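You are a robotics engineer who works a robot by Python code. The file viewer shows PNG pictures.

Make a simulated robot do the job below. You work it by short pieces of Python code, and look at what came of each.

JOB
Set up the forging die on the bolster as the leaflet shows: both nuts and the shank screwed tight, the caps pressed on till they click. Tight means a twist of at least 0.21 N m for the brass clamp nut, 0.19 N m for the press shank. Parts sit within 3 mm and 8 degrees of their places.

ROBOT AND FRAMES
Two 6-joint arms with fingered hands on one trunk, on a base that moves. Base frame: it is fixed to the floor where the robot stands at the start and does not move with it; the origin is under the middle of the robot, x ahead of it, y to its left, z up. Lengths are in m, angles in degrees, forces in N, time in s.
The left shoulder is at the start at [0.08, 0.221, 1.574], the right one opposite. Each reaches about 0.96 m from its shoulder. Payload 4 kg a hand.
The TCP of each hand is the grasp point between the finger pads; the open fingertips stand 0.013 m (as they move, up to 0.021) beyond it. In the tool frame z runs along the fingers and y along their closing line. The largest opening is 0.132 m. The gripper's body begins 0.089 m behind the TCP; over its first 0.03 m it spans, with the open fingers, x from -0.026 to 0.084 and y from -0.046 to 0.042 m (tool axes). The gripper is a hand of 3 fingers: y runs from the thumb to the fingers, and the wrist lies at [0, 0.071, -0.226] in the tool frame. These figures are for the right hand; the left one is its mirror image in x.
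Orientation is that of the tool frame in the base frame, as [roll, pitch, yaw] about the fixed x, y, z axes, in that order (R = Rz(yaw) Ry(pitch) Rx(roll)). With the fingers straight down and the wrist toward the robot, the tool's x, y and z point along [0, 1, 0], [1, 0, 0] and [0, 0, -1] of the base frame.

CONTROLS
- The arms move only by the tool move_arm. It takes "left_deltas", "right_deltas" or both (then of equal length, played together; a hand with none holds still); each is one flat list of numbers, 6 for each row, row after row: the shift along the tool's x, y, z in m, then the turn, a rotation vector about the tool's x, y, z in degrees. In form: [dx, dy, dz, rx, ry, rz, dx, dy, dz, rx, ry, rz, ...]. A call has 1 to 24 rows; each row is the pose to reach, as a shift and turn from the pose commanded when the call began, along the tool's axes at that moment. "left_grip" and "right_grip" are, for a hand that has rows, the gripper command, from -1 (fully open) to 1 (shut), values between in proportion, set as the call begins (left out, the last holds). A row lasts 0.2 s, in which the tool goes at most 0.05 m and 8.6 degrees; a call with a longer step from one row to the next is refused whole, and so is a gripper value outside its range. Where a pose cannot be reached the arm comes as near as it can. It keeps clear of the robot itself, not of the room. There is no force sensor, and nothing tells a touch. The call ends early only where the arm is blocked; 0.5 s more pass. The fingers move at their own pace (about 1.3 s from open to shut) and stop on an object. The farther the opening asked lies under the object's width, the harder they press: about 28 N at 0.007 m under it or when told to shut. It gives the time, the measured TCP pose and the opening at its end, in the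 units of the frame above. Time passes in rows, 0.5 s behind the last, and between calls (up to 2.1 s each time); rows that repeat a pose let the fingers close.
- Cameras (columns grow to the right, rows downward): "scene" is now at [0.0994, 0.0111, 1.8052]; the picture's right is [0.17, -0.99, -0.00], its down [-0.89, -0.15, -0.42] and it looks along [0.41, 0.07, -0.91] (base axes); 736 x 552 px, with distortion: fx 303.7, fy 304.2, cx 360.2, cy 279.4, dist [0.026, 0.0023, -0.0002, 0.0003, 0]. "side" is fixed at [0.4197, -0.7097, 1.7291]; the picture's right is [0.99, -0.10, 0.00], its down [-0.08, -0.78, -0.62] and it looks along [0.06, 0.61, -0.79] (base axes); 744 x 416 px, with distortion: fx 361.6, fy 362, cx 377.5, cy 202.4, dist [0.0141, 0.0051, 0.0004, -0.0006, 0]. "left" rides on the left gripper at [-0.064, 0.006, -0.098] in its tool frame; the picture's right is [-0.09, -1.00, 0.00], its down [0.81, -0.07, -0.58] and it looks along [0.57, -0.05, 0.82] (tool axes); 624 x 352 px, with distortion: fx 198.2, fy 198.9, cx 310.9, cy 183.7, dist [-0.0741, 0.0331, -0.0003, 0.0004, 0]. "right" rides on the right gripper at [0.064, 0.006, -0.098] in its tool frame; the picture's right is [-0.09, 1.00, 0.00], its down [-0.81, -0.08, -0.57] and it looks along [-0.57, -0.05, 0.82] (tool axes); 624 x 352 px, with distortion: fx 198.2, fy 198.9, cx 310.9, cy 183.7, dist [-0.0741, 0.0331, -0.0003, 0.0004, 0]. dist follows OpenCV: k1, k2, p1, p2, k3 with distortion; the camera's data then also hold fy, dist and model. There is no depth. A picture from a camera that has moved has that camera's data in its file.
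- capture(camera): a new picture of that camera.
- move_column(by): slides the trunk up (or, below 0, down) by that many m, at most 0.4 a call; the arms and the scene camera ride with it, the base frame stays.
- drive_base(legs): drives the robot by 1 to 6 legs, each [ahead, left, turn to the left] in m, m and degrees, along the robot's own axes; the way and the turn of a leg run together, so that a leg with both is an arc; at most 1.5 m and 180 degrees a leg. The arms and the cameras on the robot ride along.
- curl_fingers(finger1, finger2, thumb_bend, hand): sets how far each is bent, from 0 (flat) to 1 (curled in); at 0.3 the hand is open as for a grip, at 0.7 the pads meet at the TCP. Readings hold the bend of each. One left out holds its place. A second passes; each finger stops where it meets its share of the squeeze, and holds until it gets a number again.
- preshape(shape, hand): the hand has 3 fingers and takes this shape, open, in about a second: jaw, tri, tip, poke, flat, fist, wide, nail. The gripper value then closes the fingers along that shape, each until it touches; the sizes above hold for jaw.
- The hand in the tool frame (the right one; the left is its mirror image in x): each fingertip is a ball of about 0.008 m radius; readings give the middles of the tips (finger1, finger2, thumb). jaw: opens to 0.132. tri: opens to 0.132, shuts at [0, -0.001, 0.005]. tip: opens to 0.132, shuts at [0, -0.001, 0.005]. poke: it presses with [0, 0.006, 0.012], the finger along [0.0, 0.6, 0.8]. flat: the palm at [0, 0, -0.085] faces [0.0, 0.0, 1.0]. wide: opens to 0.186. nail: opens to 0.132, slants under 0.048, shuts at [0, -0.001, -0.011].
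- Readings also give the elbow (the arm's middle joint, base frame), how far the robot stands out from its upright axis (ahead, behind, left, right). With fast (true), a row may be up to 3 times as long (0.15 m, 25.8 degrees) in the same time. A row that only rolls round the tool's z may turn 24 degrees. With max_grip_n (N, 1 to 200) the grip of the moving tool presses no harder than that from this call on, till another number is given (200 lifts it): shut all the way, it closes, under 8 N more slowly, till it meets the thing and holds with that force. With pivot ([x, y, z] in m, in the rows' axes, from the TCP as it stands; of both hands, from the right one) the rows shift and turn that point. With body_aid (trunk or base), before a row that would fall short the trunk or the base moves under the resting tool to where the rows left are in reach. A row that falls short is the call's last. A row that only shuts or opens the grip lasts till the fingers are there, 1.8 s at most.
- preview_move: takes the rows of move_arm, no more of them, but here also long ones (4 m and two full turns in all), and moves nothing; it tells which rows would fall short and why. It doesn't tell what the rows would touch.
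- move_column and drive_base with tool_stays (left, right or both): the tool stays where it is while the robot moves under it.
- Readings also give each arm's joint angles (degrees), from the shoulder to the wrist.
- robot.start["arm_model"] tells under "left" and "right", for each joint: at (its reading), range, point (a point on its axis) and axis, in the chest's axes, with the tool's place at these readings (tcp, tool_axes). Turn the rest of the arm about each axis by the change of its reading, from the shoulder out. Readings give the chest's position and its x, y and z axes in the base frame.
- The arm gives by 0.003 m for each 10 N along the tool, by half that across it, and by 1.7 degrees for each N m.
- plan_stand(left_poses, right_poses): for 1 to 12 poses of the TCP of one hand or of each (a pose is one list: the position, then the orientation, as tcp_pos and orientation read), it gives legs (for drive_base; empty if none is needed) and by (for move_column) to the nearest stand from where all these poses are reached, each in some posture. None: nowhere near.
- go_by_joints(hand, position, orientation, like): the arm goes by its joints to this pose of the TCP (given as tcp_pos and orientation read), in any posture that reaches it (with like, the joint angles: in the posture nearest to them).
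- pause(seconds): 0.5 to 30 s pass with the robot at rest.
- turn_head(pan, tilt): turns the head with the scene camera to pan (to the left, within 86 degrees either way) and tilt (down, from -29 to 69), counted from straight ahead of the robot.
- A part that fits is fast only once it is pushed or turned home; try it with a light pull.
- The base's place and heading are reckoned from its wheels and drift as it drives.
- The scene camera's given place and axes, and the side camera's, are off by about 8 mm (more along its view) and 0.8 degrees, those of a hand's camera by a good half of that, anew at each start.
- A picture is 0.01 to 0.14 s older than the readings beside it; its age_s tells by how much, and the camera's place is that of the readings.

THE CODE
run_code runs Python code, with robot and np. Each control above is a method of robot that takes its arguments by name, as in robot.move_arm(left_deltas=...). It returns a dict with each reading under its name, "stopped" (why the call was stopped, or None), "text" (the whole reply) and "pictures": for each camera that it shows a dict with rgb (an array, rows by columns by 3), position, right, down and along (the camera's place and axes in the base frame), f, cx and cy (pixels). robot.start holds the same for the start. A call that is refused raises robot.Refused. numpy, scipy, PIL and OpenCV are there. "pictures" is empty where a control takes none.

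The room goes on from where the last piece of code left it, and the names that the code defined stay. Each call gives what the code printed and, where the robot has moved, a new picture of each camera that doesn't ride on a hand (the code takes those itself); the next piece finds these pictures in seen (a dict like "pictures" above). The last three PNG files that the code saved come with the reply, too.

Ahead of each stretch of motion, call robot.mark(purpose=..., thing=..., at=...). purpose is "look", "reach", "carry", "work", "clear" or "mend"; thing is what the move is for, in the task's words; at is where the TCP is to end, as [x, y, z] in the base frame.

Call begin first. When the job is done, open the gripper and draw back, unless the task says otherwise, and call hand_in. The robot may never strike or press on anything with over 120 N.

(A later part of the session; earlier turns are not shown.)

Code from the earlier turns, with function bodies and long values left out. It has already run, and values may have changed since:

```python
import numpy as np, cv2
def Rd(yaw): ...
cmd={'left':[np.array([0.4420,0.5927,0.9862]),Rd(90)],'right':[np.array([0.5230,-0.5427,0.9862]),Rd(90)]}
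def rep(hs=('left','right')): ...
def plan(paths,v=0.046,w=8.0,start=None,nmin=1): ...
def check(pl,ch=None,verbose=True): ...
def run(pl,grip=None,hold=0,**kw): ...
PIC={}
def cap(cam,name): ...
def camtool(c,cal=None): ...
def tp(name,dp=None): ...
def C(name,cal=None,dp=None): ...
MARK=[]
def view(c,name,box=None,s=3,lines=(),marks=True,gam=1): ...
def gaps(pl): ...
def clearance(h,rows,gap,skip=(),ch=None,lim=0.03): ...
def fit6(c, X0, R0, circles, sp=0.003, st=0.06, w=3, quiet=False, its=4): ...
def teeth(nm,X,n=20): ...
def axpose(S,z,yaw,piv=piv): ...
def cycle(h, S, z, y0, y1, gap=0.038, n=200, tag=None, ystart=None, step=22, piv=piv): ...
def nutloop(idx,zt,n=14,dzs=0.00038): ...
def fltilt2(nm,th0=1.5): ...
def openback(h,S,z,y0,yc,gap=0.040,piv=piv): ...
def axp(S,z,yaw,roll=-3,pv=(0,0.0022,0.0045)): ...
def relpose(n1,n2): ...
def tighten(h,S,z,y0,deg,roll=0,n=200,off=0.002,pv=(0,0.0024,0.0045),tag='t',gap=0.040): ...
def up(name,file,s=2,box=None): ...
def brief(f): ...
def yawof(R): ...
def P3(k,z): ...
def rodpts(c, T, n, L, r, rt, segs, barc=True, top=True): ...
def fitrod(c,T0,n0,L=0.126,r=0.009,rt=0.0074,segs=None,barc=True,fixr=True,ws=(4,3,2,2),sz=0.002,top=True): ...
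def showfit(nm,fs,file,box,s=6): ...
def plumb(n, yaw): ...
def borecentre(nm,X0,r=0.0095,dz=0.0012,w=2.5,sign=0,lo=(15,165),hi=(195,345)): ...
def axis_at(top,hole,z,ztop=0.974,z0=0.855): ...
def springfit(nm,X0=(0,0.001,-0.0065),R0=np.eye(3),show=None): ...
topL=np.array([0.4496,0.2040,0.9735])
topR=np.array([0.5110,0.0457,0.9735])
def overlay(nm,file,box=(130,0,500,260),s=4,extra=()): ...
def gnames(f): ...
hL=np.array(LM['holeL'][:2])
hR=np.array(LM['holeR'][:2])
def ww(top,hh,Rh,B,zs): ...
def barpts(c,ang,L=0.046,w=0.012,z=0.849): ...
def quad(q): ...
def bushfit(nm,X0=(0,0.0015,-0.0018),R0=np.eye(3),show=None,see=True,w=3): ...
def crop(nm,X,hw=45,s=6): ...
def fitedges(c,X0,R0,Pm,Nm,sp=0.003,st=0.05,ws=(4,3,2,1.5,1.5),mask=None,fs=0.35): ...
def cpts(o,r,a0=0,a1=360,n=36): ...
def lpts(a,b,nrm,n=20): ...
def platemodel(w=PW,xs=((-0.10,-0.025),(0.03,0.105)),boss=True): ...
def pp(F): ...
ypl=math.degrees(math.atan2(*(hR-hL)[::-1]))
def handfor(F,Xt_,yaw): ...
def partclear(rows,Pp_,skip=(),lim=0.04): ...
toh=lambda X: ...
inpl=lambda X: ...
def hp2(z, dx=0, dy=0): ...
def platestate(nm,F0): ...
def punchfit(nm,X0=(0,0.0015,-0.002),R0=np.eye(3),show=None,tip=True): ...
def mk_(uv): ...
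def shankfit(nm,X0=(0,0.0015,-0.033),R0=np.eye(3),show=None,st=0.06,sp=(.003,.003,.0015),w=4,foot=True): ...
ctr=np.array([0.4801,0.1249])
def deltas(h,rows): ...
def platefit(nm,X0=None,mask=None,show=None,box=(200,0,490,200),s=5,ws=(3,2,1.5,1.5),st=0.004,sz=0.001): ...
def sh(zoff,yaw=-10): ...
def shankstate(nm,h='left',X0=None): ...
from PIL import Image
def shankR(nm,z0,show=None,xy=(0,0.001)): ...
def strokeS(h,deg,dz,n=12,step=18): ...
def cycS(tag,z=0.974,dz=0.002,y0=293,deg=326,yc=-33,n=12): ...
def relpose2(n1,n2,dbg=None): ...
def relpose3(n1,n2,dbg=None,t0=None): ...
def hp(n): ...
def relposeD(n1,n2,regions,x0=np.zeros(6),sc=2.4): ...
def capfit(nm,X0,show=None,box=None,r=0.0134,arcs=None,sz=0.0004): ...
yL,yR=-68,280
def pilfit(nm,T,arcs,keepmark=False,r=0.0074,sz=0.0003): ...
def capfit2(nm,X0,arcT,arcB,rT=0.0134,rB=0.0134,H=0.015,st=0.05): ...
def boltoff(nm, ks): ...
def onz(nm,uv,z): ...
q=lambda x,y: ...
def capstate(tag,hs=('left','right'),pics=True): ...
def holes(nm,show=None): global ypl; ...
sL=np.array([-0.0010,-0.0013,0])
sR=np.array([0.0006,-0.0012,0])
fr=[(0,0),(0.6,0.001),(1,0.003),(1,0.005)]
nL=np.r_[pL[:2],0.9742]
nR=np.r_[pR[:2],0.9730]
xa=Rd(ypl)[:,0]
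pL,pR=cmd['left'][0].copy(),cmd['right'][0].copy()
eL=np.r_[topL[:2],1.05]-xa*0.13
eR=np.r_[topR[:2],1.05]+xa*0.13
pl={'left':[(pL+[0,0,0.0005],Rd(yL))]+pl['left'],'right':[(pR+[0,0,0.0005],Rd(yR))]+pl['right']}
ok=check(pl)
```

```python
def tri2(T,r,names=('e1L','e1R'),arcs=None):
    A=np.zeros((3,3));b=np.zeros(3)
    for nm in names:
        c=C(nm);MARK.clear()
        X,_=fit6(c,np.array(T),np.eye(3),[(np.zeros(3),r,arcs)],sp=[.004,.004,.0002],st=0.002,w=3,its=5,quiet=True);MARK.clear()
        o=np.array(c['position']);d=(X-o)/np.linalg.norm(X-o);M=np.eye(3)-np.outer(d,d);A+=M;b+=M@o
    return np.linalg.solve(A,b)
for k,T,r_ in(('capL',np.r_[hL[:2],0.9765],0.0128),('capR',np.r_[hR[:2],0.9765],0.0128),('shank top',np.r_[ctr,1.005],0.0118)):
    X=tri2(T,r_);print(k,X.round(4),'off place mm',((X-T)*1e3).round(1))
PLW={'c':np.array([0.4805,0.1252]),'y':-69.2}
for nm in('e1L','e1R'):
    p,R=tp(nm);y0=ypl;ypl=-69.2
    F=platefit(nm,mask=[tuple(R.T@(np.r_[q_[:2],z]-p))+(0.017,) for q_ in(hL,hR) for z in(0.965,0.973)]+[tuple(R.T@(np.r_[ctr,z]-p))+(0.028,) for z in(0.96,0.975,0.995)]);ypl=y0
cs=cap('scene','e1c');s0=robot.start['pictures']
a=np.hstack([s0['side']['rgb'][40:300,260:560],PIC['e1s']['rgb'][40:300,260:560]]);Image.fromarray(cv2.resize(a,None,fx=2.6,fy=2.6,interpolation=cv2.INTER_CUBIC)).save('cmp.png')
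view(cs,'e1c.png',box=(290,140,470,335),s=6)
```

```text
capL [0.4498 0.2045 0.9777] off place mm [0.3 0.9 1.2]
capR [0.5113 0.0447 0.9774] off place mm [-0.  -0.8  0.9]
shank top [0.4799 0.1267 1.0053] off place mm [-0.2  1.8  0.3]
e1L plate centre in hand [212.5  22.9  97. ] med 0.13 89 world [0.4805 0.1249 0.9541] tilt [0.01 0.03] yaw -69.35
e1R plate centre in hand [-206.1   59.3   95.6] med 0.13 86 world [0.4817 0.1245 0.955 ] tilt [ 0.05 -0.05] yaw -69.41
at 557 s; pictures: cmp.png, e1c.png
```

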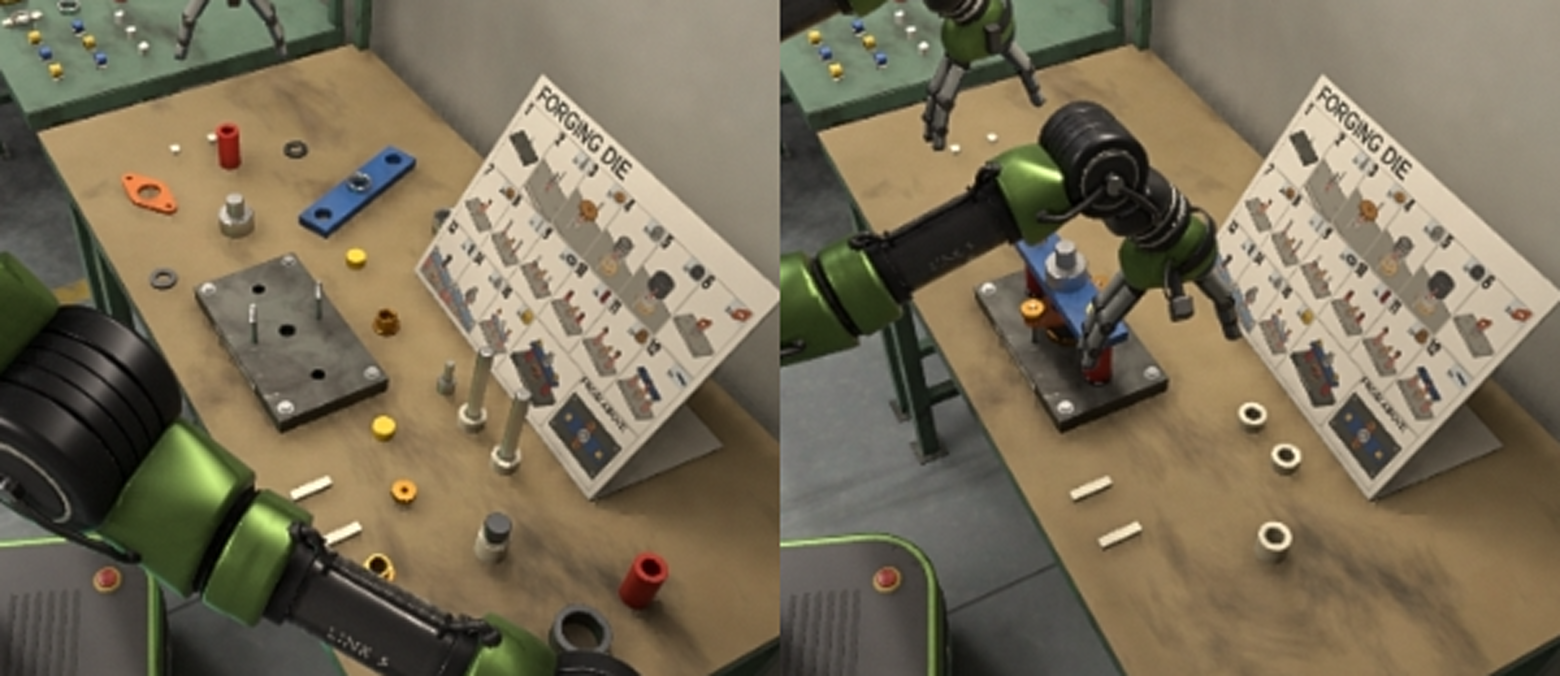

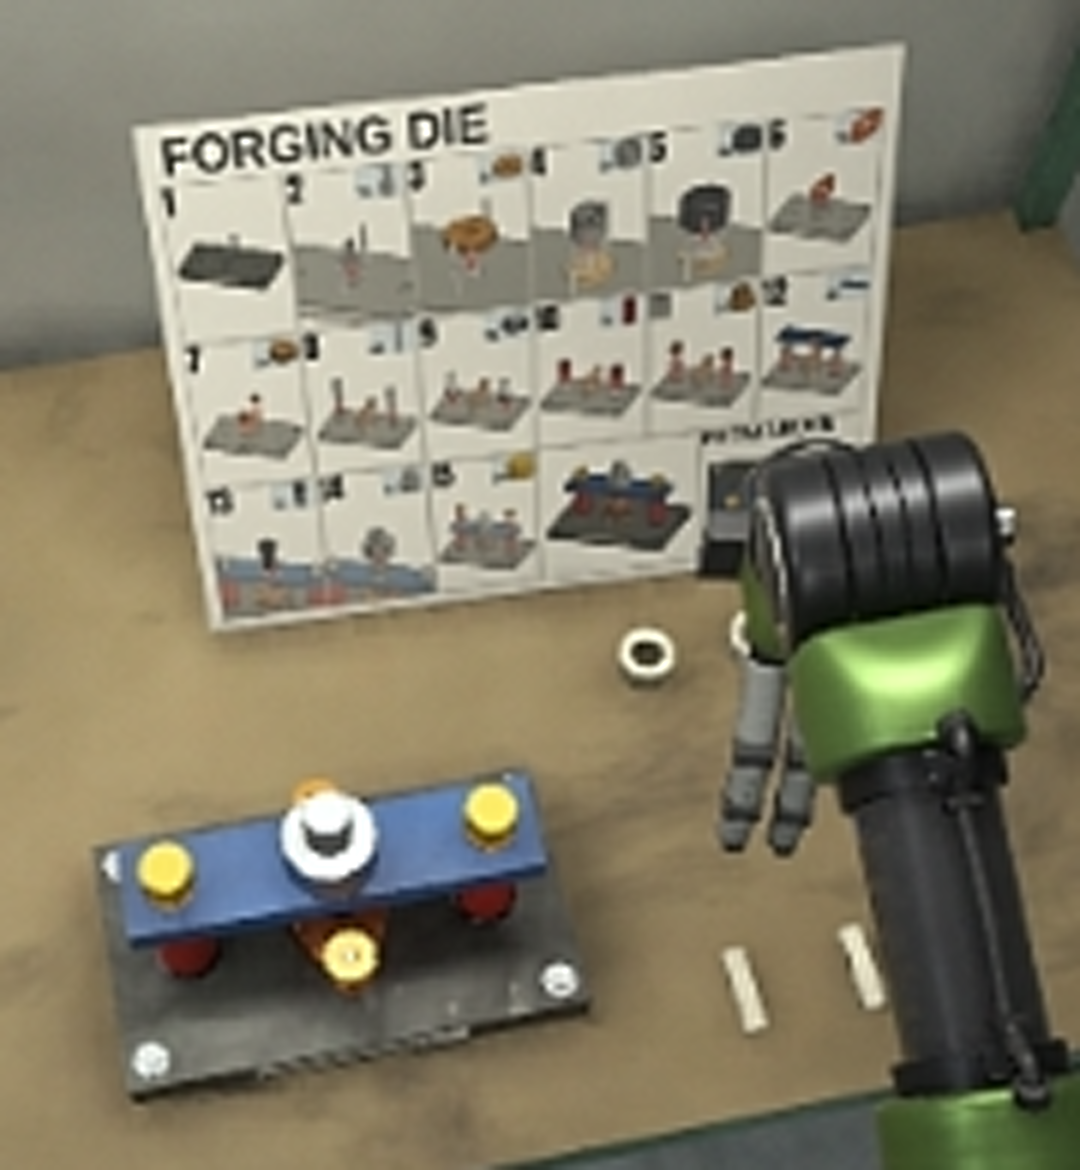

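Request:
hand_in()

```text
Handed in.
```

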